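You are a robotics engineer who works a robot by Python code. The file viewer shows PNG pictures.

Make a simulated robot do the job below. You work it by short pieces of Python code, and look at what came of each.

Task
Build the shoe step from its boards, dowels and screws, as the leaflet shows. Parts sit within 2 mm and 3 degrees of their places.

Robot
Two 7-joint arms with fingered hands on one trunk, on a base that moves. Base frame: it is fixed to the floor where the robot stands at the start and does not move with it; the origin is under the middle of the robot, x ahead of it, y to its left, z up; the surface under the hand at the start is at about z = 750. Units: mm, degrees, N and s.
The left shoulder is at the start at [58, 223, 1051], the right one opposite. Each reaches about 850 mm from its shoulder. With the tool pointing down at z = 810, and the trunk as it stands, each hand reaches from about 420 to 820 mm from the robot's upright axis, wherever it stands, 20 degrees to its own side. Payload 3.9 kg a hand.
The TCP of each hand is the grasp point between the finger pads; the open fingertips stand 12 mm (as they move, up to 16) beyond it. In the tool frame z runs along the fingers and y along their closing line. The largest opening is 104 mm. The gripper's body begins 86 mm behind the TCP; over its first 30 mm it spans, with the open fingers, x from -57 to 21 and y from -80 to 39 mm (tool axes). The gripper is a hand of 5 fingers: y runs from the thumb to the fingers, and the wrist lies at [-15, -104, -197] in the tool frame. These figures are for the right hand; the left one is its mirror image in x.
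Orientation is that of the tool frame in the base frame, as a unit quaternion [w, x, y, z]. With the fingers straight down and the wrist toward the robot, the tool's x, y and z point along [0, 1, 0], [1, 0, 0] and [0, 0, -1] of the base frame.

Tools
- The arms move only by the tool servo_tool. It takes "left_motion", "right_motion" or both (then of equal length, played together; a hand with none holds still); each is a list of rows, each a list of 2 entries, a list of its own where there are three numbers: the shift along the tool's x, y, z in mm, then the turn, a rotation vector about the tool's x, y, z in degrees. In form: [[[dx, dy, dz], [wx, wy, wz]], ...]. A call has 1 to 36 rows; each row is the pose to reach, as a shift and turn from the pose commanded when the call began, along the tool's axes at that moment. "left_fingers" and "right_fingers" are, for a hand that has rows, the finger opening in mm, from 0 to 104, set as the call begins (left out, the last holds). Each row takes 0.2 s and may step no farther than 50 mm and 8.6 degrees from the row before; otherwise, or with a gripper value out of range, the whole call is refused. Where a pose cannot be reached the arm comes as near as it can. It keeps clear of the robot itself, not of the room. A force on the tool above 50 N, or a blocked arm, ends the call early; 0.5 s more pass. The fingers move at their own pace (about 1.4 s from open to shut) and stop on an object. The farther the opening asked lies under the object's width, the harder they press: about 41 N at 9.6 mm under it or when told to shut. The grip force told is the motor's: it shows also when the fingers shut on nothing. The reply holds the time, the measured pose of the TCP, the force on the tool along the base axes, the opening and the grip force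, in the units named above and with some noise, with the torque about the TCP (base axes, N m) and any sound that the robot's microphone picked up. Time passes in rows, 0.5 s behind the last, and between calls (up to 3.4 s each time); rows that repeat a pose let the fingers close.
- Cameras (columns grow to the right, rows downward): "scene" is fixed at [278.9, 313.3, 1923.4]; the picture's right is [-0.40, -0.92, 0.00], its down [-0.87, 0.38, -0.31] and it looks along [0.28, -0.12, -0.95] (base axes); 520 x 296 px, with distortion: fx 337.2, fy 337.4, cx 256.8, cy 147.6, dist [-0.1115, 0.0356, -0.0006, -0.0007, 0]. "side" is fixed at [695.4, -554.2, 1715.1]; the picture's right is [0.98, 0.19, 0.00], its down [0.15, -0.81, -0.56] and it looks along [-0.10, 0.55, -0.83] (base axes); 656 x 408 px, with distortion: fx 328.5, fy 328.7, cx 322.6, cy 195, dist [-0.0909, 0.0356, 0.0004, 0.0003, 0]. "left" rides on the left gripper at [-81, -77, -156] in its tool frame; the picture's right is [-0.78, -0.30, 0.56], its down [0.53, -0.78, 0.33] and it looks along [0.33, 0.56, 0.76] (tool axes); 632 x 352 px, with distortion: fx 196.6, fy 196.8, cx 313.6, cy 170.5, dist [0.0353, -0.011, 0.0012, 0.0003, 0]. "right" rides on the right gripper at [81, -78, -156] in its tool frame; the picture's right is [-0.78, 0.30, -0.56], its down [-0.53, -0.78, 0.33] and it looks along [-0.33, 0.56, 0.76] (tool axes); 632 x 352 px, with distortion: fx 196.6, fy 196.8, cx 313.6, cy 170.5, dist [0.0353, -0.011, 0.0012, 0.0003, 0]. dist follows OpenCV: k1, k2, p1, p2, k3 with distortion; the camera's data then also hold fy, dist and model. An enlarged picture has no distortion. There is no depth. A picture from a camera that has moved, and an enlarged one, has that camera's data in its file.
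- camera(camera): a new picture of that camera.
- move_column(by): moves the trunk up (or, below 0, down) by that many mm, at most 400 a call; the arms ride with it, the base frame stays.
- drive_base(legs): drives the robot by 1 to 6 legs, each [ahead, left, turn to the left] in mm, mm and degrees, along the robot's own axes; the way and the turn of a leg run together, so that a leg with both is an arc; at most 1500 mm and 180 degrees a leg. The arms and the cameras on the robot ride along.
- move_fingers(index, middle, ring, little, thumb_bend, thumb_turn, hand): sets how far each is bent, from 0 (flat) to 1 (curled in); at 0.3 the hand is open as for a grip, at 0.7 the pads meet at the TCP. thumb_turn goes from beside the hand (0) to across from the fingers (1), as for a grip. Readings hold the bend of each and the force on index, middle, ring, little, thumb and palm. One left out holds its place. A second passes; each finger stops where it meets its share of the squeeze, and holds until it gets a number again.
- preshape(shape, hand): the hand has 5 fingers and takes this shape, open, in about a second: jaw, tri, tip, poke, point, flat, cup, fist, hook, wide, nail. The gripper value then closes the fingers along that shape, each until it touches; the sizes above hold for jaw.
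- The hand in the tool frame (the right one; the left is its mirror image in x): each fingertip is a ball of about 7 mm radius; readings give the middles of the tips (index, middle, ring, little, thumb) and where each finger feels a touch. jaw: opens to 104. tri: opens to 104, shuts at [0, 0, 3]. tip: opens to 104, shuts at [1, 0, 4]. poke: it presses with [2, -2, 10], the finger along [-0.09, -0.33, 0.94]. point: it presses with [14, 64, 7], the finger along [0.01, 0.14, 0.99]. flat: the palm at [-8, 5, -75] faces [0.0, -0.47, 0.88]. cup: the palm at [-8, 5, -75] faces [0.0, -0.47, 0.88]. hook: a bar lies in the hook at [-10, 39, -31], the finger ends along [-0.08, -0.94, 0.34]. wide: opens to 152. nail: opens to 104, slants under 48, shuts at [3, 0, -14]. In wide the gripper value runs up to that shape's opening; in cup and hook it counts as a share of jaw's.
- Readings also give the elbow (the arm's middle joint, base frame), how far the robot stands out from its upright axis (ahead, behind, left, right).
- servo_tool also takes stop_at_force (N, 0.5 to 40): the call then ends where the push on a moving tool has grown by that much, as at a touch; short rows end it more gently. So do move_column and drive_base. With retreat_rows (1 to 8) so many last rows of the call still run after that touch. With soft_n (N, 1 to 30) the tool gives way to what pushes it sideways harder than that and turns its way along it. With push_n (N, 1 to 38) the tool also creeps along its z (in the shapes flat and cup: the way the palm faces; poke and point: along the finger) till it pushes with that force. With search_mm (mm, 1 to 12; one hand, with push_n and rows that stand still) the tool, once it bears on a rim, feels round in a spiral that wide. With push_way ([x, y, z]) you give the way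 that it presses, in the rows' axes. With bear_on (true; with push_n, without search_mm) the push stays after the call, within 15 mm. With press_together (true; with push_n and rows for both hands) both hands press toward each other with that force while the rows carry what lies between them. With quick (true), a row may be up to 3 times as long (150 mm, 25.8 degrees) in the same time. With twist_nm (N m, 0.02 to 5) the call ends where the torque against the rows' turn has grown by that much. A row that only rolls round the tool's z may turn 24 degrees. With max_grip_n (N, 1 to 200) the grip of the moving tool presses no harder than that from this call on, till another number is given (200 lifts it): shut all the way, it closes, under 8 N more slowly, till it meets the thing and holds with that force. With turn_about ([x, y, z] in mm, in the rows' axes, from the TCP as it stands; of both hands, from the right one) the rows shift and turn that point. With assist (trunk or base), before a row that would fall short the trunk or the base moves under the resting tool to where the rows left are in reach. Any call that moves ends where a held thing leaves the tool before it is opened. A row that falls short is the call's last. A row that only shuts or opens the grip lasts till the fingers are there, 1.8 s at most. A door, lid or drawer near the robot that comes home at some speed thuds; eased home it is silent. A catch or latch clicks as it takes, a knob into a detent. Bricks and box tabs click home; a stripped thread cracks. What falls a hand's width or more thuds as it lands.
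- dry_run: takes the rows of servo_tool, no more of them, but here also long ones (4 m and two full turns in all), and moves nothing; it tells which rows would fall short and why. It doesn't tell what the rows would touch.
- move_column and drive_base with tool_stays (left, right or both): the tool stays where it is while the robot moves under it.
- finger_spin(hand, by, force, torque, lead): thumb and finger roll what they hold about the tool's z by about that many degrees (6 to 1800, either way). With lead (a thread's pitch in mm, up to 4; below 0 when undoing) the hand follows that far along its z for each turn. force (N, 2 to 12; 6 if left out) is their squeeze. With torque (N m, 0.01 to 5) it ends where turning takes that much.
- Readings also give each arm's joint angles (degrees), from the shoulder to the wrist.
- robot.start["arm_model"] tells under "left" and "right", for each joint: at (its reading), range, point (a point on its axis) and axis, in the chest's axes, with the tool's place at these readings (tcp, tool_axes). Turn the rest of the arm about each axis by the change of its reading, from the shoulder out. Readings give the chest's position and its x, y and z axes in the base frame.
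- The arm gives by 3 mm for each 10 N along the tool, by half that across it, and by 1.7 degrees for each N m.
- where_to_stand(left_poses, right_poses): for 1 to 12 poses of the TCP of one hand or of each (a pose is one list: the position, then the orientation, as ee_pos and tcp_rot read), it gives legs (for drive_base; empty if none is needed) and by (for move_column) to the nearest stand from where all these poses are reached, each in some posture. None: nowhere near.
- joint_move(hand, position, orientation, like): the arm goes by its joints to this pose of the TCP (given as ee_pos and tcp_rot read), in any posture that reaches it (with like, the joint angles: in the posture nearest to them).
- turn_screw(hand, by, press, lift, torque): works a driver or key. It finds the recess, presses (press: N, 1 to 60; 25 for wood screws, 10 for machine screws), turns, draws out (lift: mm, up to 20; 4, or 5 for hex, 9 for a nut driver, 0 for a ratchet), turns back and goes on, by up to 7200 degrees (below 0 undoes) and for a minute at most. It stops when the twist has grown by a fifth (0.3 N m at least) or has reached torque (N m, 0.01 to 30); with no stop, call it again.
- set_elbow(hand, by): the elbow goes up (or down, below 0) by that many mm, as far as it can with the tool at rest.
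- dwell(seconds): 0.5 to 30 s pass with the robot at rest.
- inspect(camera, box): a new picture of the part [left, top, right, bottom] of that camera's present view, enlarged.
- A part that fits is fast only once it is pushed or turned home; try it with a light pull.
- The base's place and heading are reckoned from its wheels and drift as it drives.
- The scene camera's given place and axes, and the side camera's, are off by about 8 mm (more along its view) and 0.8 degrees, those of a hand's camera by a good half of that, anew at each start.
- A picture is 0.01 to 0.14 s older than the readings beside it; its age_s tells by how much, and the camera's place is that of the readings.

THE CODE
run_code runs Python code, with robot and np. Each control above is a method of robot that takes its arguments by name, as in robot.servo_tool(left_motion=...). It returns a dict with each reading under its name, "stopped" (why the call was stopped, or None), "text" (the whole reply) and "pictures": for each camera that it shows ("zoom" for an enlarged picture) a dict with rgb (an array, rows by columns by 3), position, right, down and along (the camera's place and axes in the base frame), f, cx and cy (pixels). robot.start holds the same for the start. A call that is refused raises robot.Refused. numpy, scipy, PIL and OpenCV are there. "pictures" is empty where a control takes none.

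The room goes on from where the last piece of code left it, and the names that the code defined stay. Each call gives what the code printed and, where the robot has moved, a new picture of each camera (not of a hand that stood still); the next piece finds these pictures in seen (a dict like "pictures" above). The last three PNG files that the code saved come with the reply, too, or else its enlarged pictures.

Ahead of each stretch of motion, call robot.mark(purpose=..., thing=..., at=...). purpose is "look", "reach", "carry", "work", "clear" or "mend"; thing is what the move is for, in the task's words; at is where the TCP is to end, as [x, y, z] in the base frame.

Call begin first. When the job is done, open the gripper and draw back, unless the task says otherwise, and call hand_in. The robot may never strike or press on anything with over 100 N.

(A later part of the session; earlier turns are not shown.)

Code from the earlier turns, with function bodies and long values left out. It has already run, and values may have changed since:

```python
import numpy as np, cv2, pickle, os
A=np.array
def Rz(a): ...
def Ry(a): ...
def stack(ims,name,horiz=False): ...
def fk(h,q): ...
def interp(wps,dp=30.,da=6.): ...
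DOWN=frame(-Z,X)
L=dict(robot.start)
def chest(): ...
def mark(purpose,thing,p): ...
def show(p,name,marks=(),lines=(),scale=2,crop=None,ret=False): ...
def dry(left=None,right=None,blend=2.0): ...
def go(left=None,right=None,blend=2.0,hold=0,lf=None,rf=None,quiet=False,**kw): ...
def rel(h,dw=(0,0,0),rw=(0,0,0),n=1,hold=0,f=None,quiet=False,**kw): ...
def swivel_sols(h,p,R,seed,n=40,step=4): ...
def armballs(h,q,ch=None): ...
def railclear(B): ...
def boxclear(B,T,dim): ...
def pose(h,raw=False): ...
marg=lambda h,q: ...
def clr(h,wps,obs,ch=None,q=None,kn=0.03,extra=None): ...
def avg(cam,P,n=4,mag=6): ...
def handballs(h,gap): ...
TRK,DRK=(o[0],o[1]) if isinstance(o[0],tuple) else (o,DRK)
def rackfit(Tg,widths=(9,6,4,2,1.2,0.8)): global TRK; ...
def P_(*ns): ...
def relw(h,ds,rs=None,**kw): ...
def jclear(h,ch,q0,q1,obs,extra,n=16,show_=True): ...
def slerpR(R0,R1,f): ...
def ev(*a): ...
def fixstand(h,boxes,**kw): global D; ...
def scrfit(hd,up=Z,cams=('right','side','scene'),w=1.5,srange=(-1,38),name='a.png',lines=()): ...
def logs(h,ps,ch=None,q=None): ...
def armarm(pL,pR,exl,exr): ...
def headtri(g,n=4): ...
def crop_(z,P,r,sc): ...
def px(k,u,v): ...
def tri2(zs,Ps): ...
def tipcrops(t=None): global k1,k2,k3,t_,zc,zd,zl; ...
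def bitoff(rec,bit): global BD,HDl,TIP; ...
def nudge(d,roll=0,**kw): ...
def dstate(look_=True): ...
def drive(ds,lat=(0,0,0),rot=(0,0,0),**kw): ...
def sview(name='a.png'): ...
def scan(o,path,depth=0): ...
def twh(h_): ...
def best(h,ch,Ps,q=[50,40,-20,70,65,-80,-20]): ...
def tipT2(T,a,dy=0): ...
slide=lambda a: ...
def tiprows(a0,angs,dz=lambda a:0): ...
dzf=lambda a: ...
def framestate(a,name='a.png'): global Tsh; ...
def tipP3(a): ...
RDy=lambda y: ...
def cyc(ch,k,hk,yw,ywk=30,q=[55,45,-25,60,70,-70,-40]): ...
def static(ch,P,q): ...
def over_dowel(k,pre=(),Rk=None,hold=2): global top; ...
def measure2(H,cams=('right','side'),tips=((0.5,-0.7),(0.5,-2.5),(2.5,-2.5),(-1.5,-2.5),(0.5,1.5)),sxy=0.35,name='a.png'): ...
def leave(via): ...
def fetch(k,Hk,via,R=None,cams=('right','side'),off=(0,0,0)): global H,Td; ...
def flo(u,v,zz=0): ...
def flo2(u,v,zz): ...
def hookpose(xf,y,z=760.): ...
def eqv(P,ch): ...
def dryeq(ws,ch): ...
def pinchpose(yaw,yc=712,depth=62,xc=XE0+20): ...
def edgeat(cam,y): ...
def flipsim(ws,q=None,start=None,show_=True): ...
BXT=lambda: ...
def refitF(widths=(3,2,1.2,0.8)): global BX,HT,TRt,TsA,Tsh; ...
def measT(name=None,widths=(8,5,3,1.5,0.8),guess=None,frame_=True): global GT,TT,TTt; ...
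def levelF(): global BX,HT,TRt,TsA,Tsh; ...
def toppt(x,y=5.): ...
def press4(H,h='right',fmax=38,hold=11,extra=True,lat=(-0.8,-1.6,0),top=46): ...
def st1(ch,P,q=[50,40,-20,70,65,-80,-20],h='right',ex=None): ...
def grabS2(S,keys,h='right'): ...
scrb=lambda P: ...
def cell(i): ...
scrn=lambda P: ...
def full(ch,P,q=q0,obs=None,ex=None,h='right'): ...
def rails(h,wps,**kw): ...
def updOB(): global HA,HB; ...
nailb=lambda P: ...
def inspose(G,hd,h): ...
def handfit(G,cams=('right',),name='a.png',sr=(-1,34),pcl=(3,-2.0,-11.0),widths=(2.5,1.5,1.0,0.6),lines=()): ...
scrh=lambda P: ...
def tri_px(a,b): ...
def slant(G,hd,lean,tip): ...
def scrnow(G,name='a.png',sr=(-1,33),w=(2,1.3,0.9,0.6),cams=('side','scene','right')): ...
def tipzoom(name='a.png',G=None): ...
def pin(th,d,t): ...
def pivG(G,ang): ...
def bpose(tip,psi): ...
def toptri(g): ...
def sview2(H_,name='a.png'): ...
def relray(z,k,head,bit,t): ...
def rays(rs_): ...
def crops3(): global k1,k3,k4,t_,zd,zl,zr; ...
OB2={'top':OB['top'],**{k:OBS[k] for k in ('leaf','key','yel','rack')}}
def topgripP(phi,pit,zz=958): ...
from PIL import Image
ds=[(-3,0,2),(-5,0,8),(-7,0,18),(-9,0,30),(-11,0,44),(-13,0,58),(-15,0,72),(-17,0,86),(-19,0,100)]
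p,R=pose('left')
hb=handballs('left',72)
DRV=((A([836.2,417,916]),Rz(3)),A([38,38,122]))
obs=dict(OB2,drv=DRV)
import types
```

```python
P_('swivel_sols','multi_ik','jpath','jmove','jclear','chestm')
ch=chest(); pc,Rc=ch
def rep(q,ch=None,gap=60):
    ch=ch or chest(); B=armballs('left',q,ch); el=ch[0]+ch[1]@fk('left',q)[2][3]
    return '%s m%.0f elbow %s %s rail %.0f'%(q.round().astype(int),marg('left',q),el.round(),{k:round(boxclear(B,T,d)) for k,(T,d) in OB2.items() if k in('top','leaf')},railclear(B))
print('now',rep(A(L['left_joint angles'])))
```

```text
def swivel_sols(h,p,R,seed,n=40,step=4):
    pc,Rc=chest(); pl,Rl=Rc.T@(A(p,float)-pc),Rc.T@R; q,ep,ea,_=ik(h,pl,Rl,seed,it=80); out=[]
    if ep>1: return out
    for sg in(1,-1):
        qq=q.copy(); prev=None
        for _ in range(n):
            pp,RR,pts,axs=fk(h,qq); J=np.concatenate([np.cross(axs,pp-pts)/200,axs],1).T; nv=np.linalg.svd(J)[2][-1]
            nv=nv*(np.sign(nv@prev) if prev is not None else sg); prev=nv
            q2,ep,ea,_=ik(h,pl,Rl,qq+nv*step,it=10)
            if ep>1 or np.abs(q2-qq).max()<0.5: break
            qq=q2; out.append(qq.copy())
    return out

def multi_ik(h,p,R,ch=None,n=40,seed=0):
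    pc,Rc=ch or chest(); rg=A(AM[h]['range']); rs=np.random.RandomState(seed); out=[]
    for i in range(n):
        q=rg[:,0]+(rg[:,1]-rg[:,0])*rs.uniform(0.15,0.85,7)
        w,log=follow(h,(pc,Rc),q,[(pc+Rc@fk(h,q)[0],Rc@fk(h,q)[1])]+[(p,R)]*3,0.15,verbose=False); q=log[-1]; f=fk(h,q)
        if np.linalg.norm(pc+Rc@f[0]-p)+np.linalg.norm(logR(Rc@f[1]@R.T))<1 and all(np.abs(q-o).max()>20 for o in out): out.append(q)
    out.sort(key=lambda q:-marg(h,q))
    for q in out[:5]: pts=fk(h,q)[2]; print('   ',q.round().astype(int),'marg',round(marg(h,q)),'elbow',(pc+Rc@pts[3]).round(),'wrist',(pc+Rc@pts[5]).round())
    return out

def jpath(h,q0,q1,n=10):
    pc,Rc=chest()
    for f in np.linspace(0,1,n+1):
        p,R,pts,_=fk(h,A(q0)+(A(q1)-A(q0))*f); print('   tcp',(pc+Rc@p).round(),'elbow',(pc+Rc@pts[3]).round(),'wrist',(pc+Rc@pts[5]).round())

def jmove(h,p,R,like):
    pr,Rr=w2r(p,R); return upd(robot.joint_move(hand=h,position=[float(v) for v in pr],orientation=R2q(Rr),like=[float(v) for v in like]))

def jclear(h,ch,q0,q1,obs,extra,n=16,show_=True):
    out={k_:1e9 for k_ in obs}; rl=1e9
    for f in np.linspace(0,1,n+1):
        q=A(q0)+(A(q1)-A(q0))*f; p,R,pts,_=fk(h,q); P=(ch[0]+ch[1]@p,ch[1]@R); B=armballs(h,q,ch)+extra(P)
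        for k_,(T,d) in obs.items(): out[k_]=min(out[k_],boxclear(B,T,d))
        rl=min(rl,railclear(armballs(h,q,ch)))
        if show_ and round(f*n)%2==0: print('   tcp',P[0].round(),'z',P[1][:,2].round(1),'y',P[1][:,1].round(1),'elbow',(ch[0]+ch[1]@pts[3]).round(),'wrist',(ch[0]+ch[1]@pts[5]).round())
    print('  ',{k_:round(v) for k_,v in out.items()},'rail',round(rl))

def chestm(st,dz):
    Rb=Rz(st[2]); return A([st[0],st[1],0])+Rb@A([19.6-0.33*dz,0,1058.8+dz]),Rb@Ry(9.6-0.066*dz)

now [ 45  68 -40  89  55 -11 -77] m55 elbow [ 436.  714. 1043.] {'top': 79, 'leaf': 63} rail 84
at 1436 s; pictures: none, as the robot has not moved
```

```python
seed=A([54,23,4,80,-1,-89,16.])
for pit in (8,20):
  for phi in (3,-40,-80):
    pg,Rg=topgripP(phi,pit)
    S=swivel_sols('left',pg,Rg,seed if phi==3 else A([80,50,-30,50,50,-80,-50.]),n=40,step=5)
    print('phi',phi,'pit',pit,len(S))
    S=sorted(S,key=lambda q:q[1])
    for q in S[::max(1,len(S)//8)]:
        if marg('left',q)>5: print('   ',rep(q))
```

```text
phi 3 pit 8 80
    [ 94 -18  88  80 -64 -53 -38] m5 elbow [ 437.  277. 1134.] {'top': 84, 'leaf': 120} rail 86
    [ 83 -16  72  80 -55 -63 -31] m7 elbow [ 439.  287. 1080.] {'top': 30, 'leaf': 120} rail 86
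    [ 73 -11  56  80 -45 -72 -23] m12 elbow [ 444.  312. 1030.] {'top': -20, 'leaf': 120} rail 86
    [ 61   2  32  80 -27 -83  -7] m25 elbow [457. 382. 971.] {'top': -57, 'leaf': 120} rail 86
    [ 54  25   2  80   2 -89  19] m26 elbow [477. 506. 959.] {'top': -30, 'leaf': 120} rail 86
    [ 60  45 -29  80  26 -83  41] m32 elbow [ 492.  598. 1016.] {'top': 50, 'leaf': 120} rail 86
    [ 118   54 -127   80   64  -54   71] m20 elbow [ 495.  631. 1208.] {'top': 142, 'leaf': 120} rail 86
    [ 106   57 -108   80   57  -61   67] m39 elbow [ 497.  641. 1171.] {'top': 132, 'leaf': 120} rail 86
phi -40 pit 8 75
    [ 95  -3  90  69 -47 -81 -80] m20 elbow [ 488.  346. 1140.] {'top': 90, 'leaf': 94} rail 76
    [ 83  -1  72  69 -30 -88 -70] m22 elbow [ 489.  357. 1081.] {'top': 31, 'leaf': 94} rail 76
    [ 69   8  46  69  -4 -94 -53] m21 elbow [ 489.  410. 1010.] {'top': -40, 'leaf': 94} rail 76
    [ 59  23  21  69  23 -91 -34] m24 elbow [488. 493. 978.] {'top': -42, 'leaf': 94} rail 76
    [ 56  40  -5  69  49 -80 -19] m35 elbow [487. 582. 996.] {'top': 43, 'leaf': 94} rail 76
    [ 72  59 -51  69  77 -59  -7] m56 elbow [ 486.  657. 1078.] {'top': 106, 'leaf': 94} rail 76
    [ 109   62 -113   69  106  -39   -8] m34 elbow [ 485.  666. 1171.] {'top': 138, 'leaf': 94} rail 76
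    [ 92  63 -86  69  93 -47  -6] m61 elbow [ 485.  669. 1132.] {'top': 126, 'leaf': 94} rail 76
phi -80 pit 8 67
    [ 95  23  91  22 -47 -94 -94] m20 elbow [ 528.  486. 1140.] {'top': 91, 'leaf': 75} rail 71
    [ 98  23 105  22 -62 -92 -96] m20 elbow [ 528.  487. 1151.] {'top': 101, 'leaf': 75} rail 71
    [ 88  25  59  22 -11 -98 -87] m17 elbow [ 528.  493. 1115.] {'top': 67, 'leaf': 75} rail 71
    [ 84  28  32  22  18 -97 -82] m18 elbow [ 527.  508. 1102.] {'top': 57, 'leaf': 75} rail 71
    [ 82  33   5  22  46 -94 -77] m20 elbow [ 526.  528. 1097.] {'top': 60, 'leaf': 75} rail 71
    [ 83  39 -26  22  77 -89 -74] m20 elbow [ 524.  549. 1104.] {'top': 76, 'leaf': 75} rail 71
    [ 87  43 -56  22 103 -83 -74] m20 elbow [ 523.  563. 1118.] {'top': 95, 'leaf': 75} rail 71
    [ 90  44 -70  22 116 -81 -75] m20 elbow [ 523.  567. 1126.] {'top': 102, 'leaf': 75} rail 71
    [ 94  44 -85  22 129 -79 -76] m20 elbow [ 523.  568. 1135.] {'top': 106, 'leaf': 75} rail 71
phi 3 pit 20 62
    [ 61 -11  45  89 -32 -66 -20] m12 elbow [418. 324. 968.] {'top': -54, 'leaf': 120} rail 100
    [ 50   3  26  89 -20 -75  -2] m26 elbow [430. 404. 924.] {'top': -52, 'leaf': 120} rail 100
    [ 45  20   7  89  -6 -79  17] m36 elbow [447. 496. 918.] {'top': -40, 'leaf': 120} rail 100
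    [ 47  39 -15  89  10 -78  38] m37 elbow [466. 589. 961.] {'top': 7, 'leaf': 120} rail 100
    [ 57  53 -38  90  21 -74  54] m41 elbow [ 478.  638. 1021.] {'top': 47, 'leaf': 120} rail 100
    [ 65  58 -53  90  26 -71  62] m44 elbow [ 483.  653. 1055.] {'top': 65, 'leaf': 120} rail 100
    [ 108   60 -114   90   39  -58   84] m33 elbow [ 489.  657. 1170.] {'top': 100, 'leaf': 120} rail 100
    [ 83  62 -80  90  32 -66  72] m49 elbow [ 487.  663. 1107.] {'top': 86, 'leaf': 120} rail 100
phi -40 pit 20 78
    [ 90  -4  89  78 -29 -84 -87] m19 elbow [ 483.  339. 1113.] {'top': 63, 'leaf': 76} rail 87
    [ 80  -3  74  78 -16 -89 -76] m20 elbow [ 480.  350. 1059.] {'top': 9, 'leaf': 76} rail 87
    [ 63   6  49  78   8 -90 -56] m25 elbow [473. 408. 979.] {'top': -60, 'leaf': 76} rail 87
    [ 51  22  26  78  32 -83 -36] m32 elbow [466. 504. 942.] {'top': -23, 'leaf': 76} rail 87
    [ 45  42   1  78  54 -68 -19] m47 elbow [461. 608. 964.] {'top': 51, 'leaf': 76} rail 87
    [ 54  61 -33  78  74 -49  -8] m66 elbow [ 461.  680. 1039.] {'top': 104, 'leaf': 76} rail 87
    [ 120   65 -133   78  117  -17  -14] m14 elbow [ 468.  688. 1189.] {'top': 120, 'leaf': 76} rail 87
    [ 72  68 -63  78  85 -37  -5] m66 elbow [ 462.  698. 1091.] {'top': 120, 'leaf': 76} rail 87
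    [ 83  69 -79  78  90 -33  -5] m66 elbow [ 463.  700. 1113.] {'top': 120, 'leaf': 76} rail 87
phi -80 pit 20 65
    [ 91  25  90  25 -31 -98 -97] m17 elbow [ 528.  496. 1121.] {'top': 73, 'leaf': 35} rail 74
    [ 88  25  77  25 -17 -99 -94] m16 elbow [ 528.  498. 1108.] {'top': 61, 'leaf': 35} rail 74
    [  85   26   64   25   -2 -100  -91] m15 elbow [ 527.  503. 1097.] {'top': 51, 'leaf': 35} rail 74
    [ 79  30  39  25  27 -98 -84] m17 elbow [ 524.  520. 1080.] {'top': 41, 'leaf': 35} rail 74
    [ 76  35  12  25  56 -94 -80] m21 elbow [ 521.  544. 1073.] {'top': 48, 'leaf': 35} rail 74
    [ 77  42 -19  25  86 -87 -77] m23 elbow [ 518.  569. 1080.] {'top': 71, 'leaf': 35} rail 74
    [ 81  46 -48  25 112 -81 -78] m23 elbow [ 516.  586. 1095.] {'top': 93, 'leaf': 35} rail 74
    [ 91  49 -89  25 147 -75 -83] m17 elbow [ 516.  594. 1123.] {'top': 106, 'leaf': 35} rail 74
at 1436 s; pictures: none, as the robot has not moved
```

```python
q0=A(L['left_joint angles']); ch=chest(); hb=handballs('left',60)
obs=dict(OB2,drv=DRV)
for pit in (8,14):
    pg,Rg=topgripP(3,pit); ph=pg+A([0,0,65])
    S=swivel_sols('left',ph,Rg,A([72,55,-55,80,40,-75,55.]),n=16,step=5)
    S=sorted(S,key=lambda q:q[2])
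    for q in S[::5]:
        print(pit,rep(q)); jclear('left',ch,q0,q,obs,hb,show_=False)
        q2=clr('left',[(ph,Rg),(pg,Rg)],OB2,q=q,extra=hb)
        q3=clr('left',[(pg,Rg)]+[topgripP(a,pit) for a in (-20,-40,-60,-78)],OB2,q=q2,extra=hb)
```

```text
8 [ 119   55 -115   78   66  -63   62] m32 elbow [ 491.  638. 1211.] {'top': 146, 'leaf': 135} rail 105
   {'top': 68, 'leaf': 63, 'key': 86, 'yel': -13, 'rack': 118, 'drv': -10} rail 84
  err 0.0 marg 42 {'top': 127, 'leaf': 120, 'key': 77, 'yel': 41, 'rack': 123} rail 86 end [ 103   58 -102   80   55  -62   65]
  err 0.0 marg 26 {'top': 103, 'leaf': 74, 'key': 65, 'yel': 21, 'rack': 123} rail 71 end [ 89  46 -69  28 115 -78 -71]
8 [107  57 -96  78  58 -70  59] m45 elbow [ 497.  641. 1175.] {'top': 134, 'leaf': 135} rail 105
   {'top': 74, 'leaf': 63, 'key': 86, 'yel': 12, 'rack': 126, 'drv': -13} rail 83
  err 0.0 marg 44 {'top': 119, 'leaf': 120, 'key': 77, 'yel': 41, 'rack': 123} rail 86 end [ 96  58 -92  80  52 -65  63]
  err 0.0 marg 26 {'top': 102, 'leaf': 74, 'key': 65, 'yel': 21, 'rack': 123} rail 71 end [ 88  46 -66  28 112 -79 -70]
8 [ 94  57 -77  78  51 -75  54] m40 elbow [ 501.  637. 1140.] {'top': 121, 'leaf': 135} rail 105
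   {'top': 78, 'leaf': 63, 'key': 82, 'yel': 30, 'rack': 132, 'drv': -22} rail 82
  err 0.0 marg 39 {'top': 108, 'leaf': 120, 'key': 77, 'yel': 41, 'rack': 123} rail 86 end [ 87  58 -78  80  48 -69  59]
  err 0.0 marg 26 {'top': 100, 'leaf': 74, 'key': 65, 'yel': 21, 'rack': 123} rail 71 end [ 87  45 -60  28 107 -80 -70]
8 [ 83  54 -58  78  43 -81  49] m34 elbow [ 504.  626. 1105.] {'top': 106, 'leaf': 135} rail 105
   {'top': 78, 'leaf': 63, 'key': 80, 'yel': 40, 'rack': 137, 'drv': -17} rail 79
  err 0.0 marg 34 {'top': 93, 'leaf': 120, 'key': 77, 'yel': 41, 'rack': 123} rail 86 end [ 77  56 -62  80  42 -74  54]
  err 0.0 marg 26 {'top': 94, 'leaf': 74, 'key': 65, 'yel': 21, 'rack': 123} rail 71 end [ 85  44 -51  28 100 -82 -70]
8 [ 71  47 -36  78  32 -88  40] m27 elbow [ 506.  599. 1061.] {'top': 81, 'leaf': 135} rail 105
   {'top': 78, 'leaf': 63, 'key': 86, 'yel': 44, 'rack': 137, 'drv': -4} rail 74
  err 0.0 marg 28 {'top': 70, 'leaf': 120, 'key': 77, 'yel': 41, 'rack': 123} rail 86 end [ 65  50 -41  80  33 -80  46]
  err 0.0 marg 26 {'top': 72, 'leaf': 74, 'key': 65, 'yel': 21, 'rack': 123} rail 71 end [ 82  43 -39  28  89 -85 -69]
8 [ 65  39 -20  78  20 -92  31] m23 elbow [ 505.  563. 1027.] {'top': 36, 'leaf': 135} rail 105
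   {'top': 36, 'leaf': 63, 'key': 86, 'yel': 44, 'rack': 137, 'drv': 12} rail 68
  err 0.0 marg 24 {'top': 37, 'leaf': 120, 'key': 77, 'yel': 41, 'rack': 123} rail 86 end [ 58  42 -23  80  22 -85  37]
  err 0.0 marg 26 {'top': 41, 'leaf': 74, 'key': 65, 'yel': 21, 'rack': 123} rail 71 end [ 80  40 -27  28  79 -87 -70]
8 [ 63  29  -5  78   7 -95  21] m20 elbow [ 501.  516. 1003.] {'top': -17, 'leaf': 135} rail 105
   {'top': -17, 'leaf': 63, 'key': 86, 'yel': 44, 'rack': 137, 'drv': 15} rail 62
  err 0.0 marg 20 {'top': -12, 'leaf': 120, 'key': 77, 'yel': 41, 'rack': 123} rail 86 end [ 54  30  -5  80   8 -88  24]
  err 0.0 marg 24 {'top': -8, 'leaf': 74, 'key': 65, 'yel': 21, 'rack': 123} rail 71 end [ 79  38 -13  28  66 -91 -71]
14 [ 118   58 -116   84   56  -62   70] m31 elbow [ 487.  649. 1206.] {'top': 147, 'leaf': 134} rail 111
   {'top': 63, 'leaf': 63, 'key': 86, 'yel': -7, 'rack': 124, 'drv': -10} rail 84
  err 0.0 marg 42 {'top': 114, 'leaf': 120, 'key': 81, 'yel': 41, 'rack': 120} rail 93 end [ 101   60 -102   85   46  -61   72]
  err 0.0 marg 28 {'top': 102, 'leaf': 54, 'key': 62, 'yel': 22, 'rack': 120} rail 73 end [ 86  49 -67  30 121 -76 -73]
14 [106  60 -97  84  51 -68  65] m47 elbow [ 492.  653. 1170.] {'top': 135, 'leaf': 134} rail 111
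   {'top': 68, 'leaf': 63, 'key': 86, 'yel': 12, 'rack': 130, 'drv': -10} rail 84
  err 0.0 marg 46 {'top': 110, 'leaf': 120, 'key': 81, 'yel': 41, 'rack': 120} rail 93 end [ 94  60 -92  85  44 -64  69]
  err 0.0 marg 28 {'top': 101, 'leaf': 54, 'key': 62, 'yel': 22, 'rack': 120} rail 73 end [ 85  49 -64  30 118 -77 -73]
14 [ 92  59 -77  84  45 -73  60] m42 elbow [ 495.  650. 1135.] {'top': 122, 'leaf': 134} rail 111
   {'top': 73, 'leaf': 63, 'key': 86, 'yel': 26, 'rack': 135, 'drv': -19} rail 84
  err 0.0 marg 42 {'top': 98, 'leaf': 120, 'key': 81, 'yel': 41, 'rack': 120} rail 93 end [ 85  60 -78  85  40 -67  65]
  err 0.0 marg 28 {'top': 97, 'leaf': 54, 'key': 62, 'yel': 22, 'rack': 120} rail 73 end [ 84  48 -59  30 114 -78 -72]
14 [ 80  57 -59  84  38 -78  54] m37 elbow [ 498.  640. 1099.] {'top': 108, 'leaf': 134} rail 111
   {'top': 76, 'leaf': 63, 'key': 84, 'yel': 37, 'rack': 137, 'drv': -16} rail 83
  err 0.0 marg 37 {'top': 83, 'leaf': 120, 'key': 81, 'yel': 41, 'rack': 120} rail 93 end [ 74  58 -62  85  35 -71  60]
  err 0.0 marg 28 {'top': 83, 'leaf': 54, 'key': 62, 'yel': 22, 'rack': 120} rail 73 end [ 82  47 -50  30 107 -80 -71]
14 [ 68  50 -37  84  29 -84  45] m31 elbow [ 499.  614. 1052.] {'top': 84, 'leaf': 134} rail 111
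   {'top': 77, 'leaf': 63, 'key': 86, 'yel': 43, 'rack': 137, 'drv': -7} rail 80
  err 0.0 marg 31 {'top': 59, 'leaf': 120, 'key': 81, 'yel': 41, 'rack': 120} rail 93 end [ 61  52 -41  85  28 -77  51]
  err 0.0 marg 28 {'top': 60, 'leaf': 54, 'key': 62, 'yel': 22, 'rack': 120} rail 73 end [ 79  45 -36  30  95 -83 -71]
14 [ 61  41 -20  84  18 -88  35] m27 elbow [ 497.  578. 1014.] {'top': 46, 'leaf': 134} rail 111
   {'top': 46, 'leaf': 63, 'key': 86, 'yel': 44, 'rack': 137, 'drv': 7} rail 76
  err 0.0 marg 27 {'top': 32, 'leaf': 120, 'key': 81, 'yel': 41, 'rack': 120} rail 93 end [ 53  43 -23  85  18 -81  40]
  err 0.0 marg 28 {'top': 34, 'leaf': 54, 'key': 62, 'yel': 22, 'rack': 120} rail 73 end [ 77  42 -24  30  85 -86 -71]
14 [ 58  30  -5  84   6 -91  23] m24 elbow [492. 528. 985.] {'top': -6, 'leaf': 134} rail 111
   {'top': -6, 'leaf': 63, 'key': 86, 'yel': 44, 'rack': 137, 'drv': 15} rail 70
  err 0.0 marg 24 {'top': -9, 'leaf': 120, 'key': 81, 'yel': 41, 'rack': 120} rail 93 end [ 50  31  -6  85   6 -84  27]
  err 0.0 marg 26 {'top': -7, 'leaf': 54, 'key': 62, 'yel': 22, 'rack': 120} rail 73 end [ 76  39 -11  30  72 -89 -72]
at 1436 s; pictures: none, as the robot has not moved
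```

```python
p,R=pose('left'); pit=10
pg,Rg=topgripP(3,pit); ph=pg+A([0,0,55])
for kn in (0.03,0.0,0.08):
  print('kn',kn)
  for (pm,phm,pitm) in (((845,415,1040),-80,40),((835,415,1040),-75,20),((820,415,1040),-70,10),((800,420,1040),-80,10),((780,420,1040),-70,0),((835,415,1035),-50,10)):
    Rm=Rz(phm)@Ry(-pitm)@DOWN
    # pitch about the world Y' axis for the first part
    Rm2=Ry(-pitm)@Rz(phm)@DOWN
    for nm,RR in (('b',Rm2),):
        wps=[(p+A([-5,0,15]),slerpR(R,RR,0.15)),(A(pm,float),RR),(ph,Rg),(pg,Rg)]
        print(pm,phm,pitm,nm,end=' '); q=clr('left',wps,OB2,extra=hb,kn=kn)
```

```text
kn 0.03
(845, 415, 1040) -80 40 b   err 0.0 marg 31 {'top': 68, 'leaf': 65, 'key': 79, 'yel': 41, 'rack': 123} rail 83 end [ 65  51 -42  82  32 -78  49]
(835, 415, 1040) -75 20 b   err 0.0 marg 33 {'top': 76, 'leaf': 65, 'key': 79, 'yel': 41, 'rack': 123} rail 83 end [ 69  54 -50  82  35 -76  52]
(820, 415, 1040) -70 10 b   err 0.0 marg 33 {'top': 77, 'leaf': 65, 'key': 79, 'yel': 41, 'rack': 123} rail 83 end [ 69  54 -51  82  36 -76  52]
(800, 420, 1040) -80 10 b   err 0.0 marg 30 {'top': 77, 'leaf': 65, 'key': 79, 'yel': 41, 'rack': 123} rail 83 end [ 72  55 -56  82  38 -75  54]
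(780, 420, 1040) -70 0 b   err 0.0 marg 25 {'top': 77, 'leaf': 65, 'key': 79, 'yel': 41, 'rack': 123} rail 83 end [ 72  55 -55  82  37 -75  54]
(835, 415, 1035) -50 10 b   err 0.0 marg 30 {'top': 62, 'leaf': 65, 'key': 79, 'yel': 41, 'rack': 123} rail 83 end [ 62  50 -38  82  30 -80  47]
kn 0.0
(845, 415, 1040) -80 40 b   err 0.0 marg 30 {'top': 63, 'leaf': 65, 'key': 79, 'yel': 41, 'rack': 123} rail 83 end [ 63  50 -39  82  30 -79  47]
(835, 415, 1040) -75 20 b   err 0.0 marg 32 {'top': 71, 'leaf': 65, 'key': 79, 'yel': 41, 'rack': 123} rail 83 end [ 66  52 -45  82  33 -78  50]
(820, 415, 1040) -70 10 b   err 0.0 marg 32 {'top': 71, 'leaf': 65, 'key': 79, 'yel': 41, 'rack': 123} rail 83 end [ 66  52 -45  82  33 -78  50]
(800, 420, 1040) -80 10 b   err 0.0 marg 29 {'top': 77, 'leaf': 65, 'key': 79, 'yel': 41, 'rack': 123} rail 83 end [ 69  54 -50  82  35 -76  52]
(780, 420, 1040) -70 0 b   err 0.0 marg 24 {'top': 73, 'leaf': 65, 'key': 79, 'yel': 41, 'rack': 123} rail 83 end [ 67  53 -47  82  34 -77  51]
(835, 415, 1035) -50 10 b   err 0.0 marg 28 {'top': 54, 'leaf': 65, 'key': 79, 'yel': 41, 'rack': 123} rail 83 end [ 60  47 -32  82  26 -81  43]
kn 0.08
(845, 415, 1040) -80 40 b   err 0.0 marg 32 {'top': 74, 'leaf': 65, 'key': 79, 'yel': 41, 'rack': 123} rail 83 end [ 67  53 -48  82  34 -77  51]
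(835, 415, 1040) -75 20 b   err 0.0 marg 34 {'top': 77, 'leaf': 65, 'key': 79, 'yel': 41, 'rack': 123} rail 83 end [ 72  55 -56  82  38 -75  54]
(820, 415, 1040) -70 10 b   err 0.0 marg 34 {'top': 77, 'leaf': 65, 'key': 79, 'yel': 41, 'rack': 123} rail 83 end [ 74  56 -58  82  39 -74  55]
(800, 420, 1040) -80 10 b   err 0.0 marg 31 {'top': 77, 'leaf': 65, 'key': 79, 'yel': 41, 'rack': 123} rail 83 end [ 76  57 -62  82  40 -73  56]
(780, 420, 1040) -70 0 b   err 0.0 marg 27 {'top': 77, 'leaf': 65, 'key': 79, 'yel': 41, 'rack': 123} rail 83 end [ 77  57 -63  82  40 -73  57]
(835, 415, 1035) -50 10 b   err 0.0 marg 32 {'top': 73, 'leaf': 65, 'key': 79, 'yel': 41, 'rack': 123} rail 83 end [ 67  53 -47  82  34 -77  51]
at 1436 s; pictures: none, as the robot has not moved
```

```python
p,R=pose('left'); pit=10
pg,Rg=topgripP(3,pit); ph=pg+A([0,0,50])
RR=Ry(-20)@Rz(-72)@DOWN; pm=A([832,415,1040.])
wps=[(p+A([-5,0,15]),slerpR(R,RR,0.15)),(pm,RR)]
q=clr('left',wps,dict(OB2,drv=DRV),extra=handballs('left',70))
dry(left=wps)
mark('reach','driver',pg)
r=go(left=wps,lf=70)
print(L['left_shape'],L['left_fingertips'],rep(A(L['left_joint angles'])))
clr('left',[(ph,Rg)],dict(OB2,drv=DRV),extra=handballs('left',70))
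```

```text
err 0.0 marg 41 {'top': 77, 'leaf': 65, 'key': 85, 'yel': 43, 'rack': 137, 'drv': 15} rail 83 end [ 76  55 -39  65  80 -74 -48]
rows 12 every row is in reach
left fingertips at the last pose, as now bent (base frame): [[920.0, 49.0, 1039.0], [936.0, 47.0, 1044.0], [950.0, 47.0, 1054.0], [960.0, 44.0, 1069.0], [932.0, 118.0, 1036.0]]
t=1438.5 stopped=None | left joints allow a turn about the tool's z of: [40.0, -140.0] | stops so far: 1, the hardest at 52 N
  L [ 831.5  415.5 1040.6] z [ 0.34  0.   -0.94] y [ 0.29 -0.95  0.1 ] F [0.7 0.1 0.5] M [ 0.02 -0.   -0.02] gap 66.6 grip 0.1 q [ 75  54 -35  65  78 -75 -49]
jaw [[-7.0, 42.1, 4.1], [11.8, 42.0, 4.4], [27.5, 42.0, 0.8], [43.8, 43.7, -12.8], [-0.9, -42.6, 3.3]] [ 75  54 -35  65  78 -75 -49] m40 elbow [ 501.  630. 1086.] {'top': 102, 'leaf': 141} rail 116
  err 0.0 marg 32 {'top': 94, 'leaf': 129, 'key': 124, 'yel': 66, 'rack': 172, 'drv': 17} rail 101 end [ 71  52 -44  81  35 -83  47]
at 1438 s; pictures: scene, left, side
```

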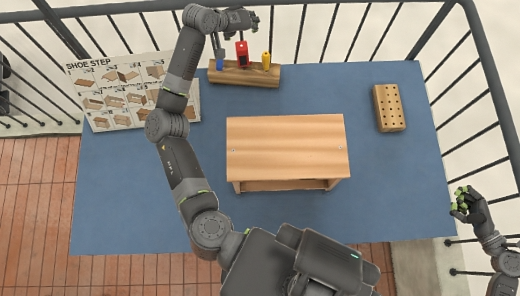

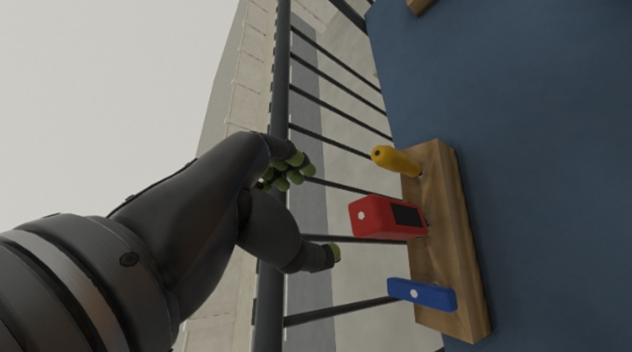

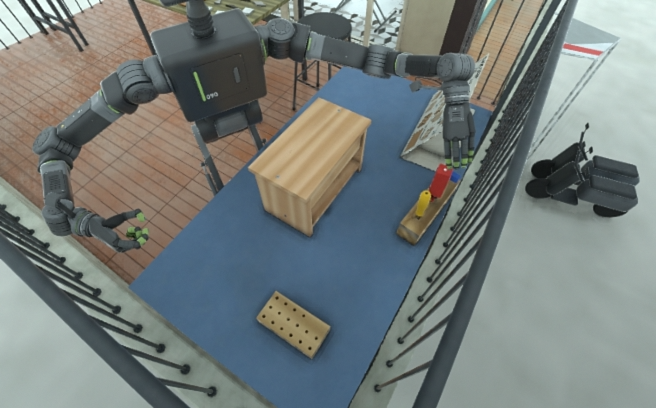

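```python
TP=toptri(A([836.7,417.6,976.1])); print(TP)
g=A([836,417,900.])
zs=[avg(c,g,3,6) for c in ('scene','side')]
def sq(c,yaw,z,w=18,w2=None):
    w2=w2 or w
    return [A([c[0],c[1],z])+Rz(yaw)@A([a*w,b*w2,0]) for a,b in ((1,1),(1,-1),(-1,-1),(-1,1),(1,1))]
TPp=A(TP[0] if isinstance(TP,tuple) else TP)
stack([show(z,None,lines=[sq(TPp,3,976),sq(TPp,3,861)],scale=1.5) for z in zs],'a.png',True)
st=robot.start['pictures']
stack([Image.fromarray(st['scene']['rgb']).crop((190,10,320,110)).resize((910,700),Image.BICUBIC),Image.fromarray(seen['scene']['rgb']).crop((190,10,320,110)).resize((910,700),Image.BICUBIC)],'b.png',True)
stack([Image.fromarray(st['side']['rgb']).crop((380,150,490,250)).resize((770,700),Image.BICUBIC),Image.fromarray(seen['side']['rgb']).crop((380,150,490,250)).resize((770,700),Image.BICUBIC)],'c.png',True)
```

```text
[(np.float64(8.32), 0.16), (np.float64(8.37), 0.15)]
  tri [830.88 418.08 976.12] miss [0.07, 0.07]
[830.88 418.08 976.12]
at 1438 s; pictures: a.png, b.png, c.png
```

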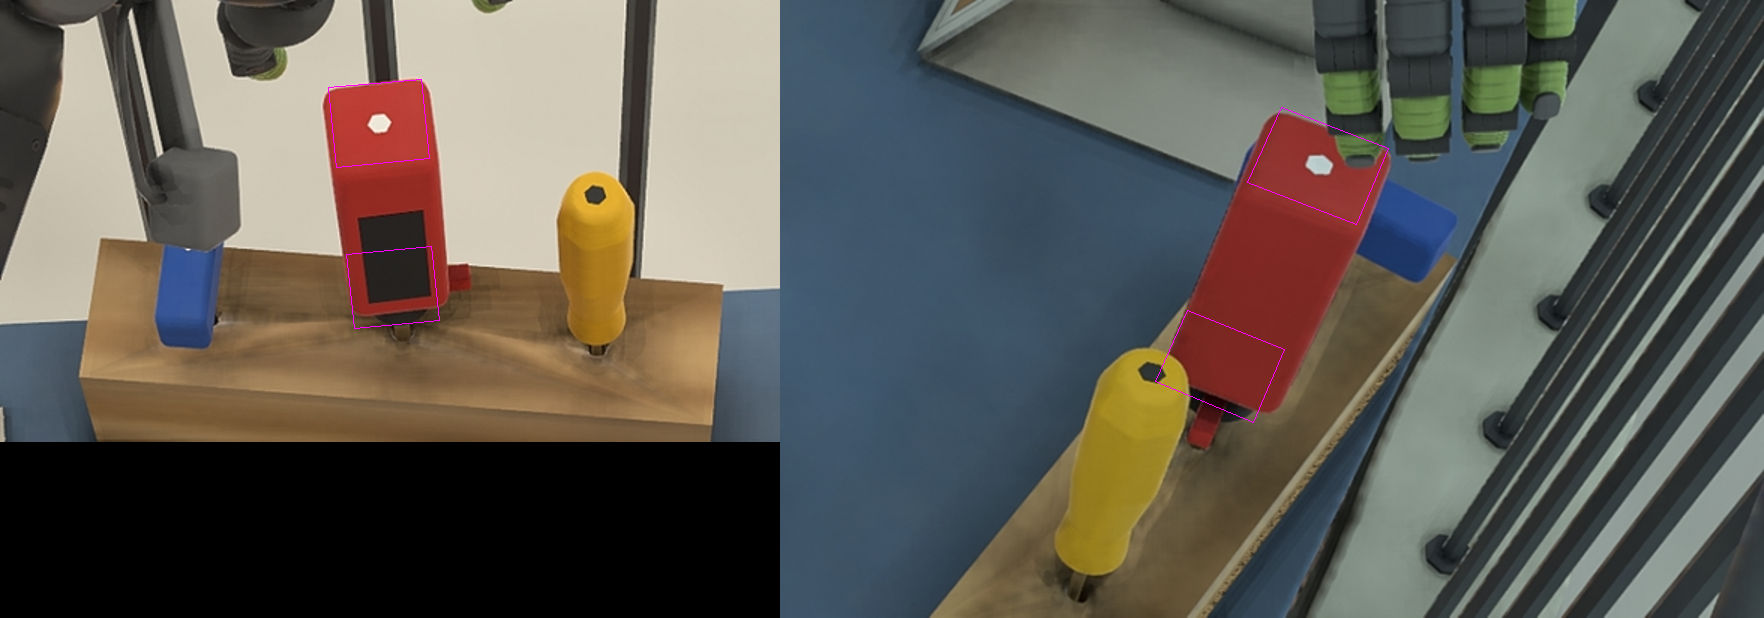

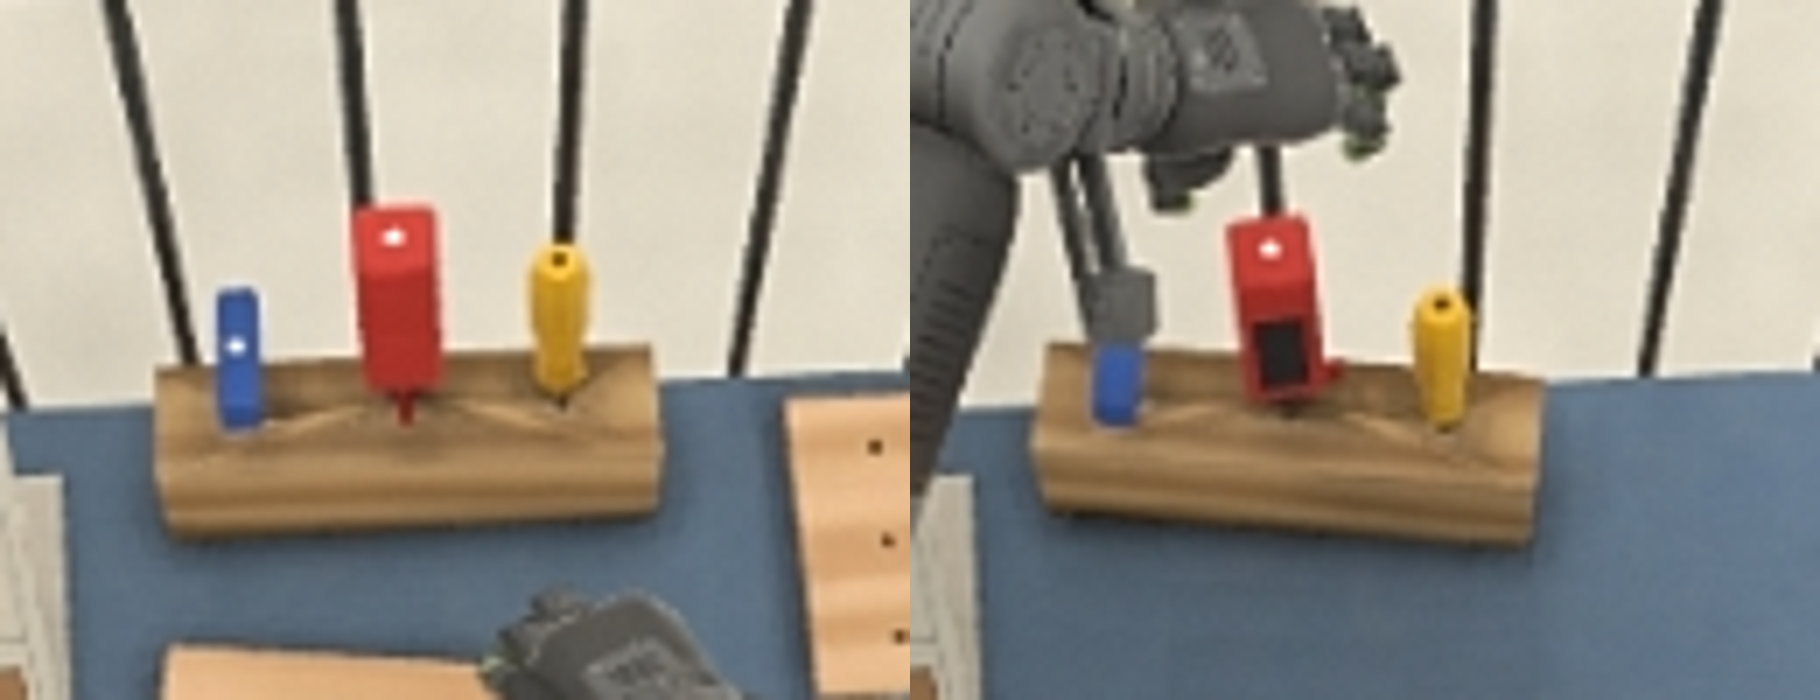

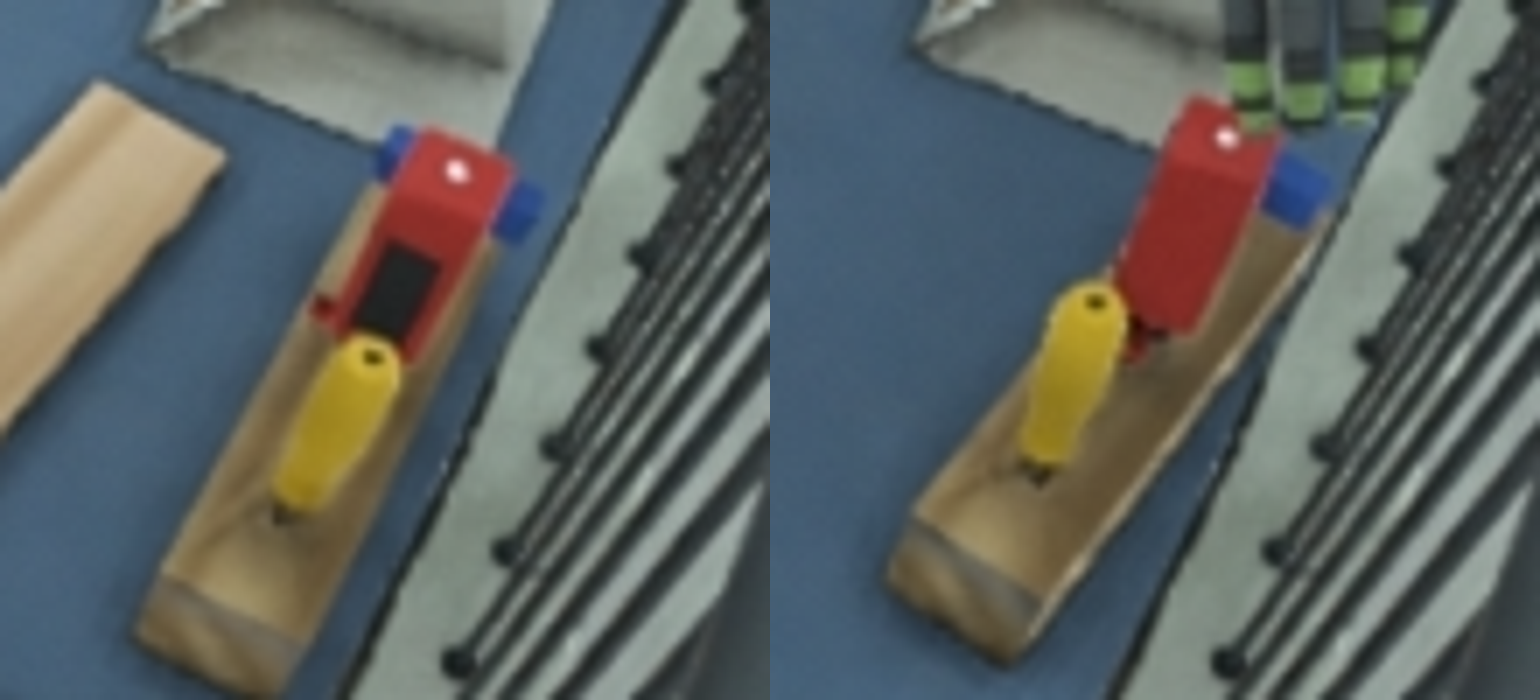

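```python
CH=A([834.2,416.8])
def tg(phi,pit=10,zz=958):
    R=Rz(phi)@Ry(-pit)@DOWN; return A([CH[0],CH[1],zz])-R@A([2.5,0,3]),R
pg,Rg=tg(3)
wps=[(pg+A([0,0,48]),Rg),(pg+A([0,0,25]),Rg,18),(pg,Rg,10)]
clr('left',wps,OB2,extra=handballs('left',66))
r=go(left=wps,hold=1)
print(rep(A(L['left_joint angles'])),L['left_finger forces'])
g=A([836,417,930.]); zs=[avg(c,g,2,6) for c in ('scene','side')]
stack([show(z,None,scale=1.3) for z in zs],'a.png',True)
```

```text
err 0.0 marg 32 {'top': 73, 'leaf': 119, 'key': 79, 'yel': 42, 'rack': 123} rail 89 end [ 66  53 -46  82  33 -77  51]
t=1442.0 stopped=None | left joints allow a turn about the tool's z of: [100.0, -90.0] | stops so far: 1, the hardest at 52 N
  L [833.7 414.2 960. ] z [ 0.17  0.01 -0.98] y [0.98 0.05 0.17] F [ 0.2  0.4 -0.8] M [ 0.    0.   -0.01] gap 66.6 grip 0.1 q [ 63  51 -40  82  31 -79  48]
[ 63  51 -40  82  31 -79  48] m36 elbow [ 491.  623. 1037.] {'top': 65, 'leaf': 119} rail 89 [0.1, 0.0, 0.0, 0.0, 0.1, 0.1]
at 1442 s; pictures: scene, left, side, a.png
```

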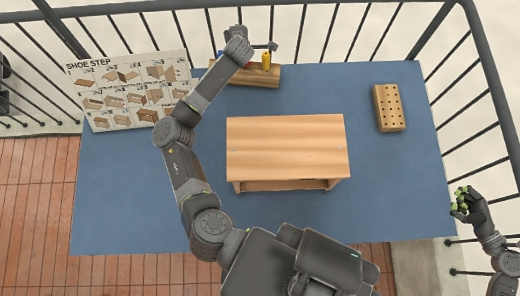

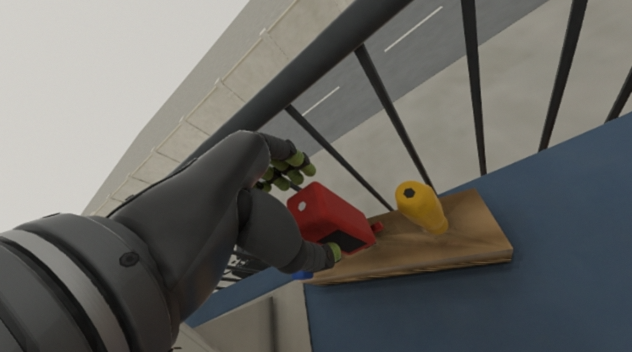

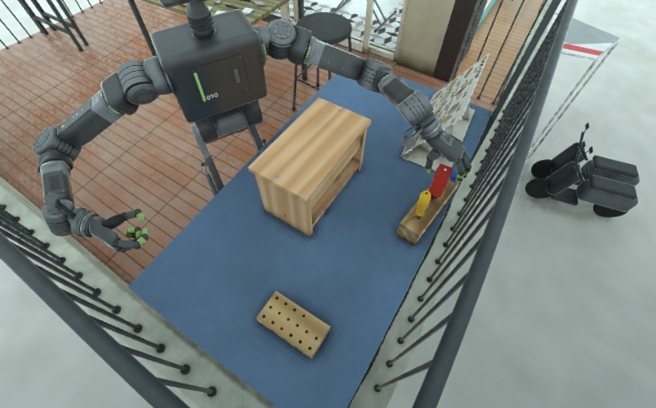

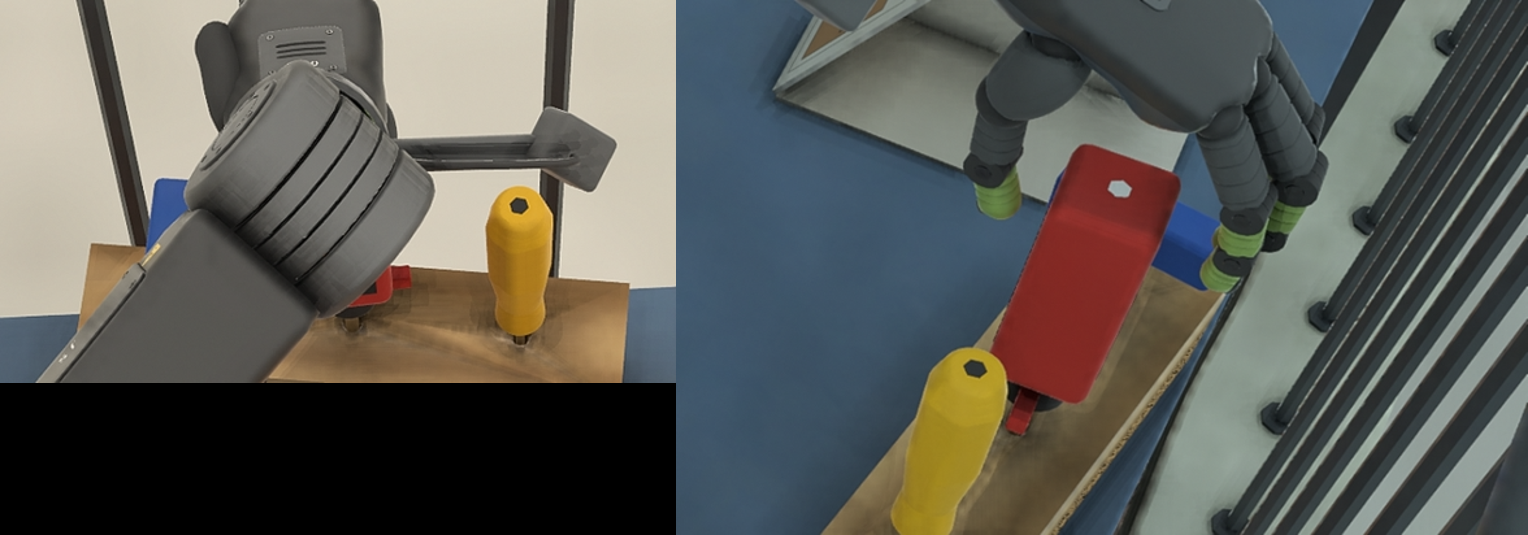

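```python
mark('work','driver',tg(-80)[0])
r=rel('left',n=1,hold=3,f=30,max_grip_n=6)
print(L['left_finger forces'],L.get('left_touch'),L['left_fingertips'])
g=A([836,417,930.]); zs=[avg(c,g,2,6) for c in ('side',)]
stack([show(z,None,scale=1.3) for z in zs],'a.png',True)
```

```text
t=1443.5 stopped=None | left joints allow a turn about the tool's z of: [100.0, -90.0] | stops so far: 1, the hardest at 52 N
  L [833.5 412.8 960.4] z [ 0.17  0.01 -0.98] y [0.98 0.05 0.17] F [-0.1 -0.   0.8] M [-0.01 -0.   -0.01] gap 39.0 grip 6.0 q [ 63  51 -40  82  31 -79  48]
[2.9, 1.1, 1.1, 0.0, 4.8, 0.0] [[-5.8, 21.7, 3.5], [11.3, 21.3, 2.9], [22.6, 20.5, -0.4], None, [0.1, -20.7, 4.1]] [[-6.0, 27.1, 3.8], [11.3, 26.6, 3.5], [26.8, 23.6, 0.8], [43.0, 24.6, -12.9], [0.0, -26.5, 3.5]]
at 1444 s; pictures: scene, left, side, a.png
```

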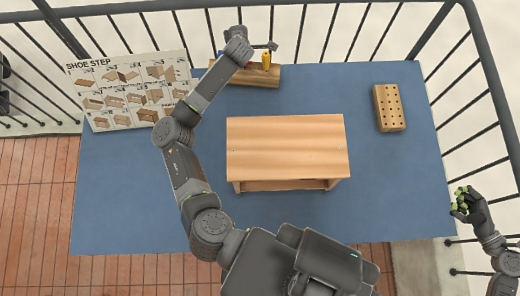

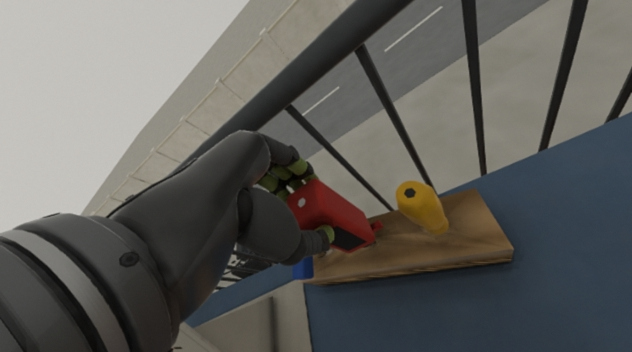

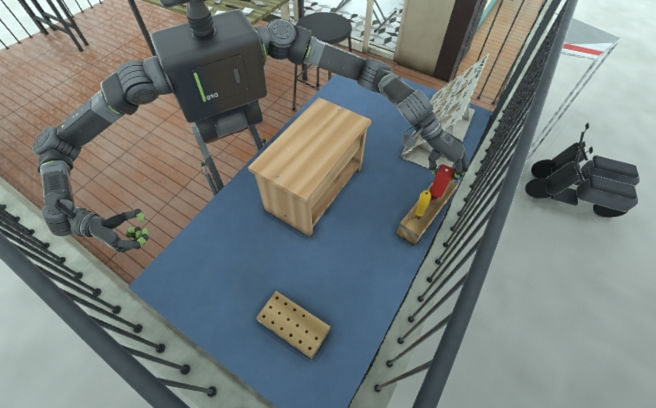

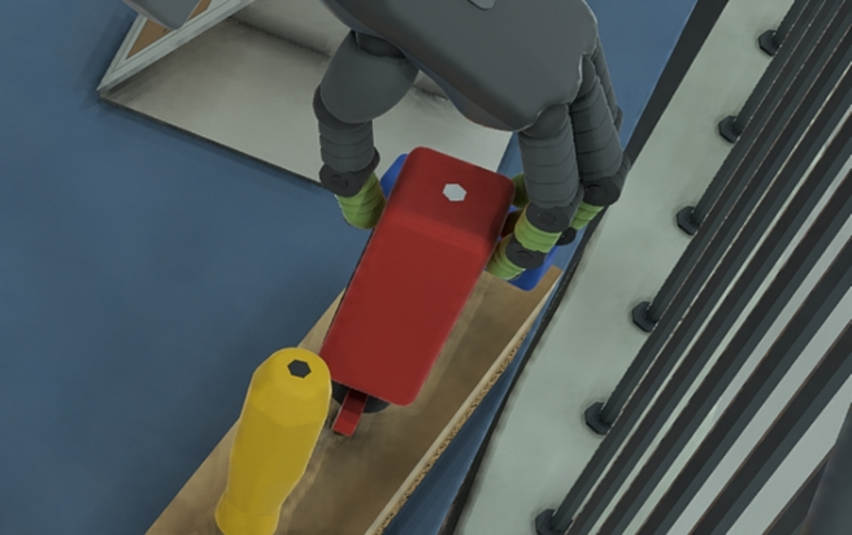

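```python
p,R=pose('left'); c=A([834.3,416.5,p[2]])
wps=[(c+Rz(a)@(p-c),Rz(a)@R,42,5.0) for a in np.linspace(0,-82,10)[1:]]
clr('left',wps,OB2,extra=handballs('left',40))
d_=dry(left=wps)
if 'every row is in reach' in d_['text']:
    r=go(left=wps,hold=1,stop_at_force=3.0)
    print(rep(A(L['left_joint angles'])),L['left_finger forces'])
    rackfit(TRK,widths=(4,2,1.2,0.8))
```

```text
err 0.0 marg 26 {'top': 67, 'leaf': 67, 'key': 70, 'yel': 30, 'rack': 122} rail 74 end [ 81  43 -37  28  91 -85 -71]
rows 19 every row is in reach
left fingertips at the last pose, as now bent (base frame): [[916.0, 60.0, 962.0], [933.0, 57.0, 962.0], [949.0, 57.0, 964.0], [965.0, 57.0, 977.0], [931.0, 111.0, 954.0]]
t=1447.7 stopped=None | left joints allow a turn about the tool's z of: [0.0, -170.0] | stops so far: 1, the hardest at 52 N
  L [831.4 418.4 961.4] z [ 0.03 -0.17 -0.98] y [ 0.19 -0.96  0.17] F [-0.5 -0.4 -0.2] M [ 0.05 -0.    0.01] gap 39.8 grip 6.1 q [ 80  43 -34  29  88 -86 -70]
[ 80  43 -34  29  88 -86 -70] m27 elbow [ 520.  570. 1093.] {'top': 81, 'leaf': 66} rail 73 [3.0, 1.5, 0.1, 0.0, 4.8, 0.1]
fit [835.33 415.89 785.52] sd [0.02 0.02 0.04 0.02 0.03 0.01] [('scene', 249, 187, 0.08), ('side', 277, 157, 0.23)] 
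  tilt 0.6 edge ends [781.8 285.2 750. ] [820.9 556.4 750.4]
at 1448 s; pictures: scene, left, side, a.png
```

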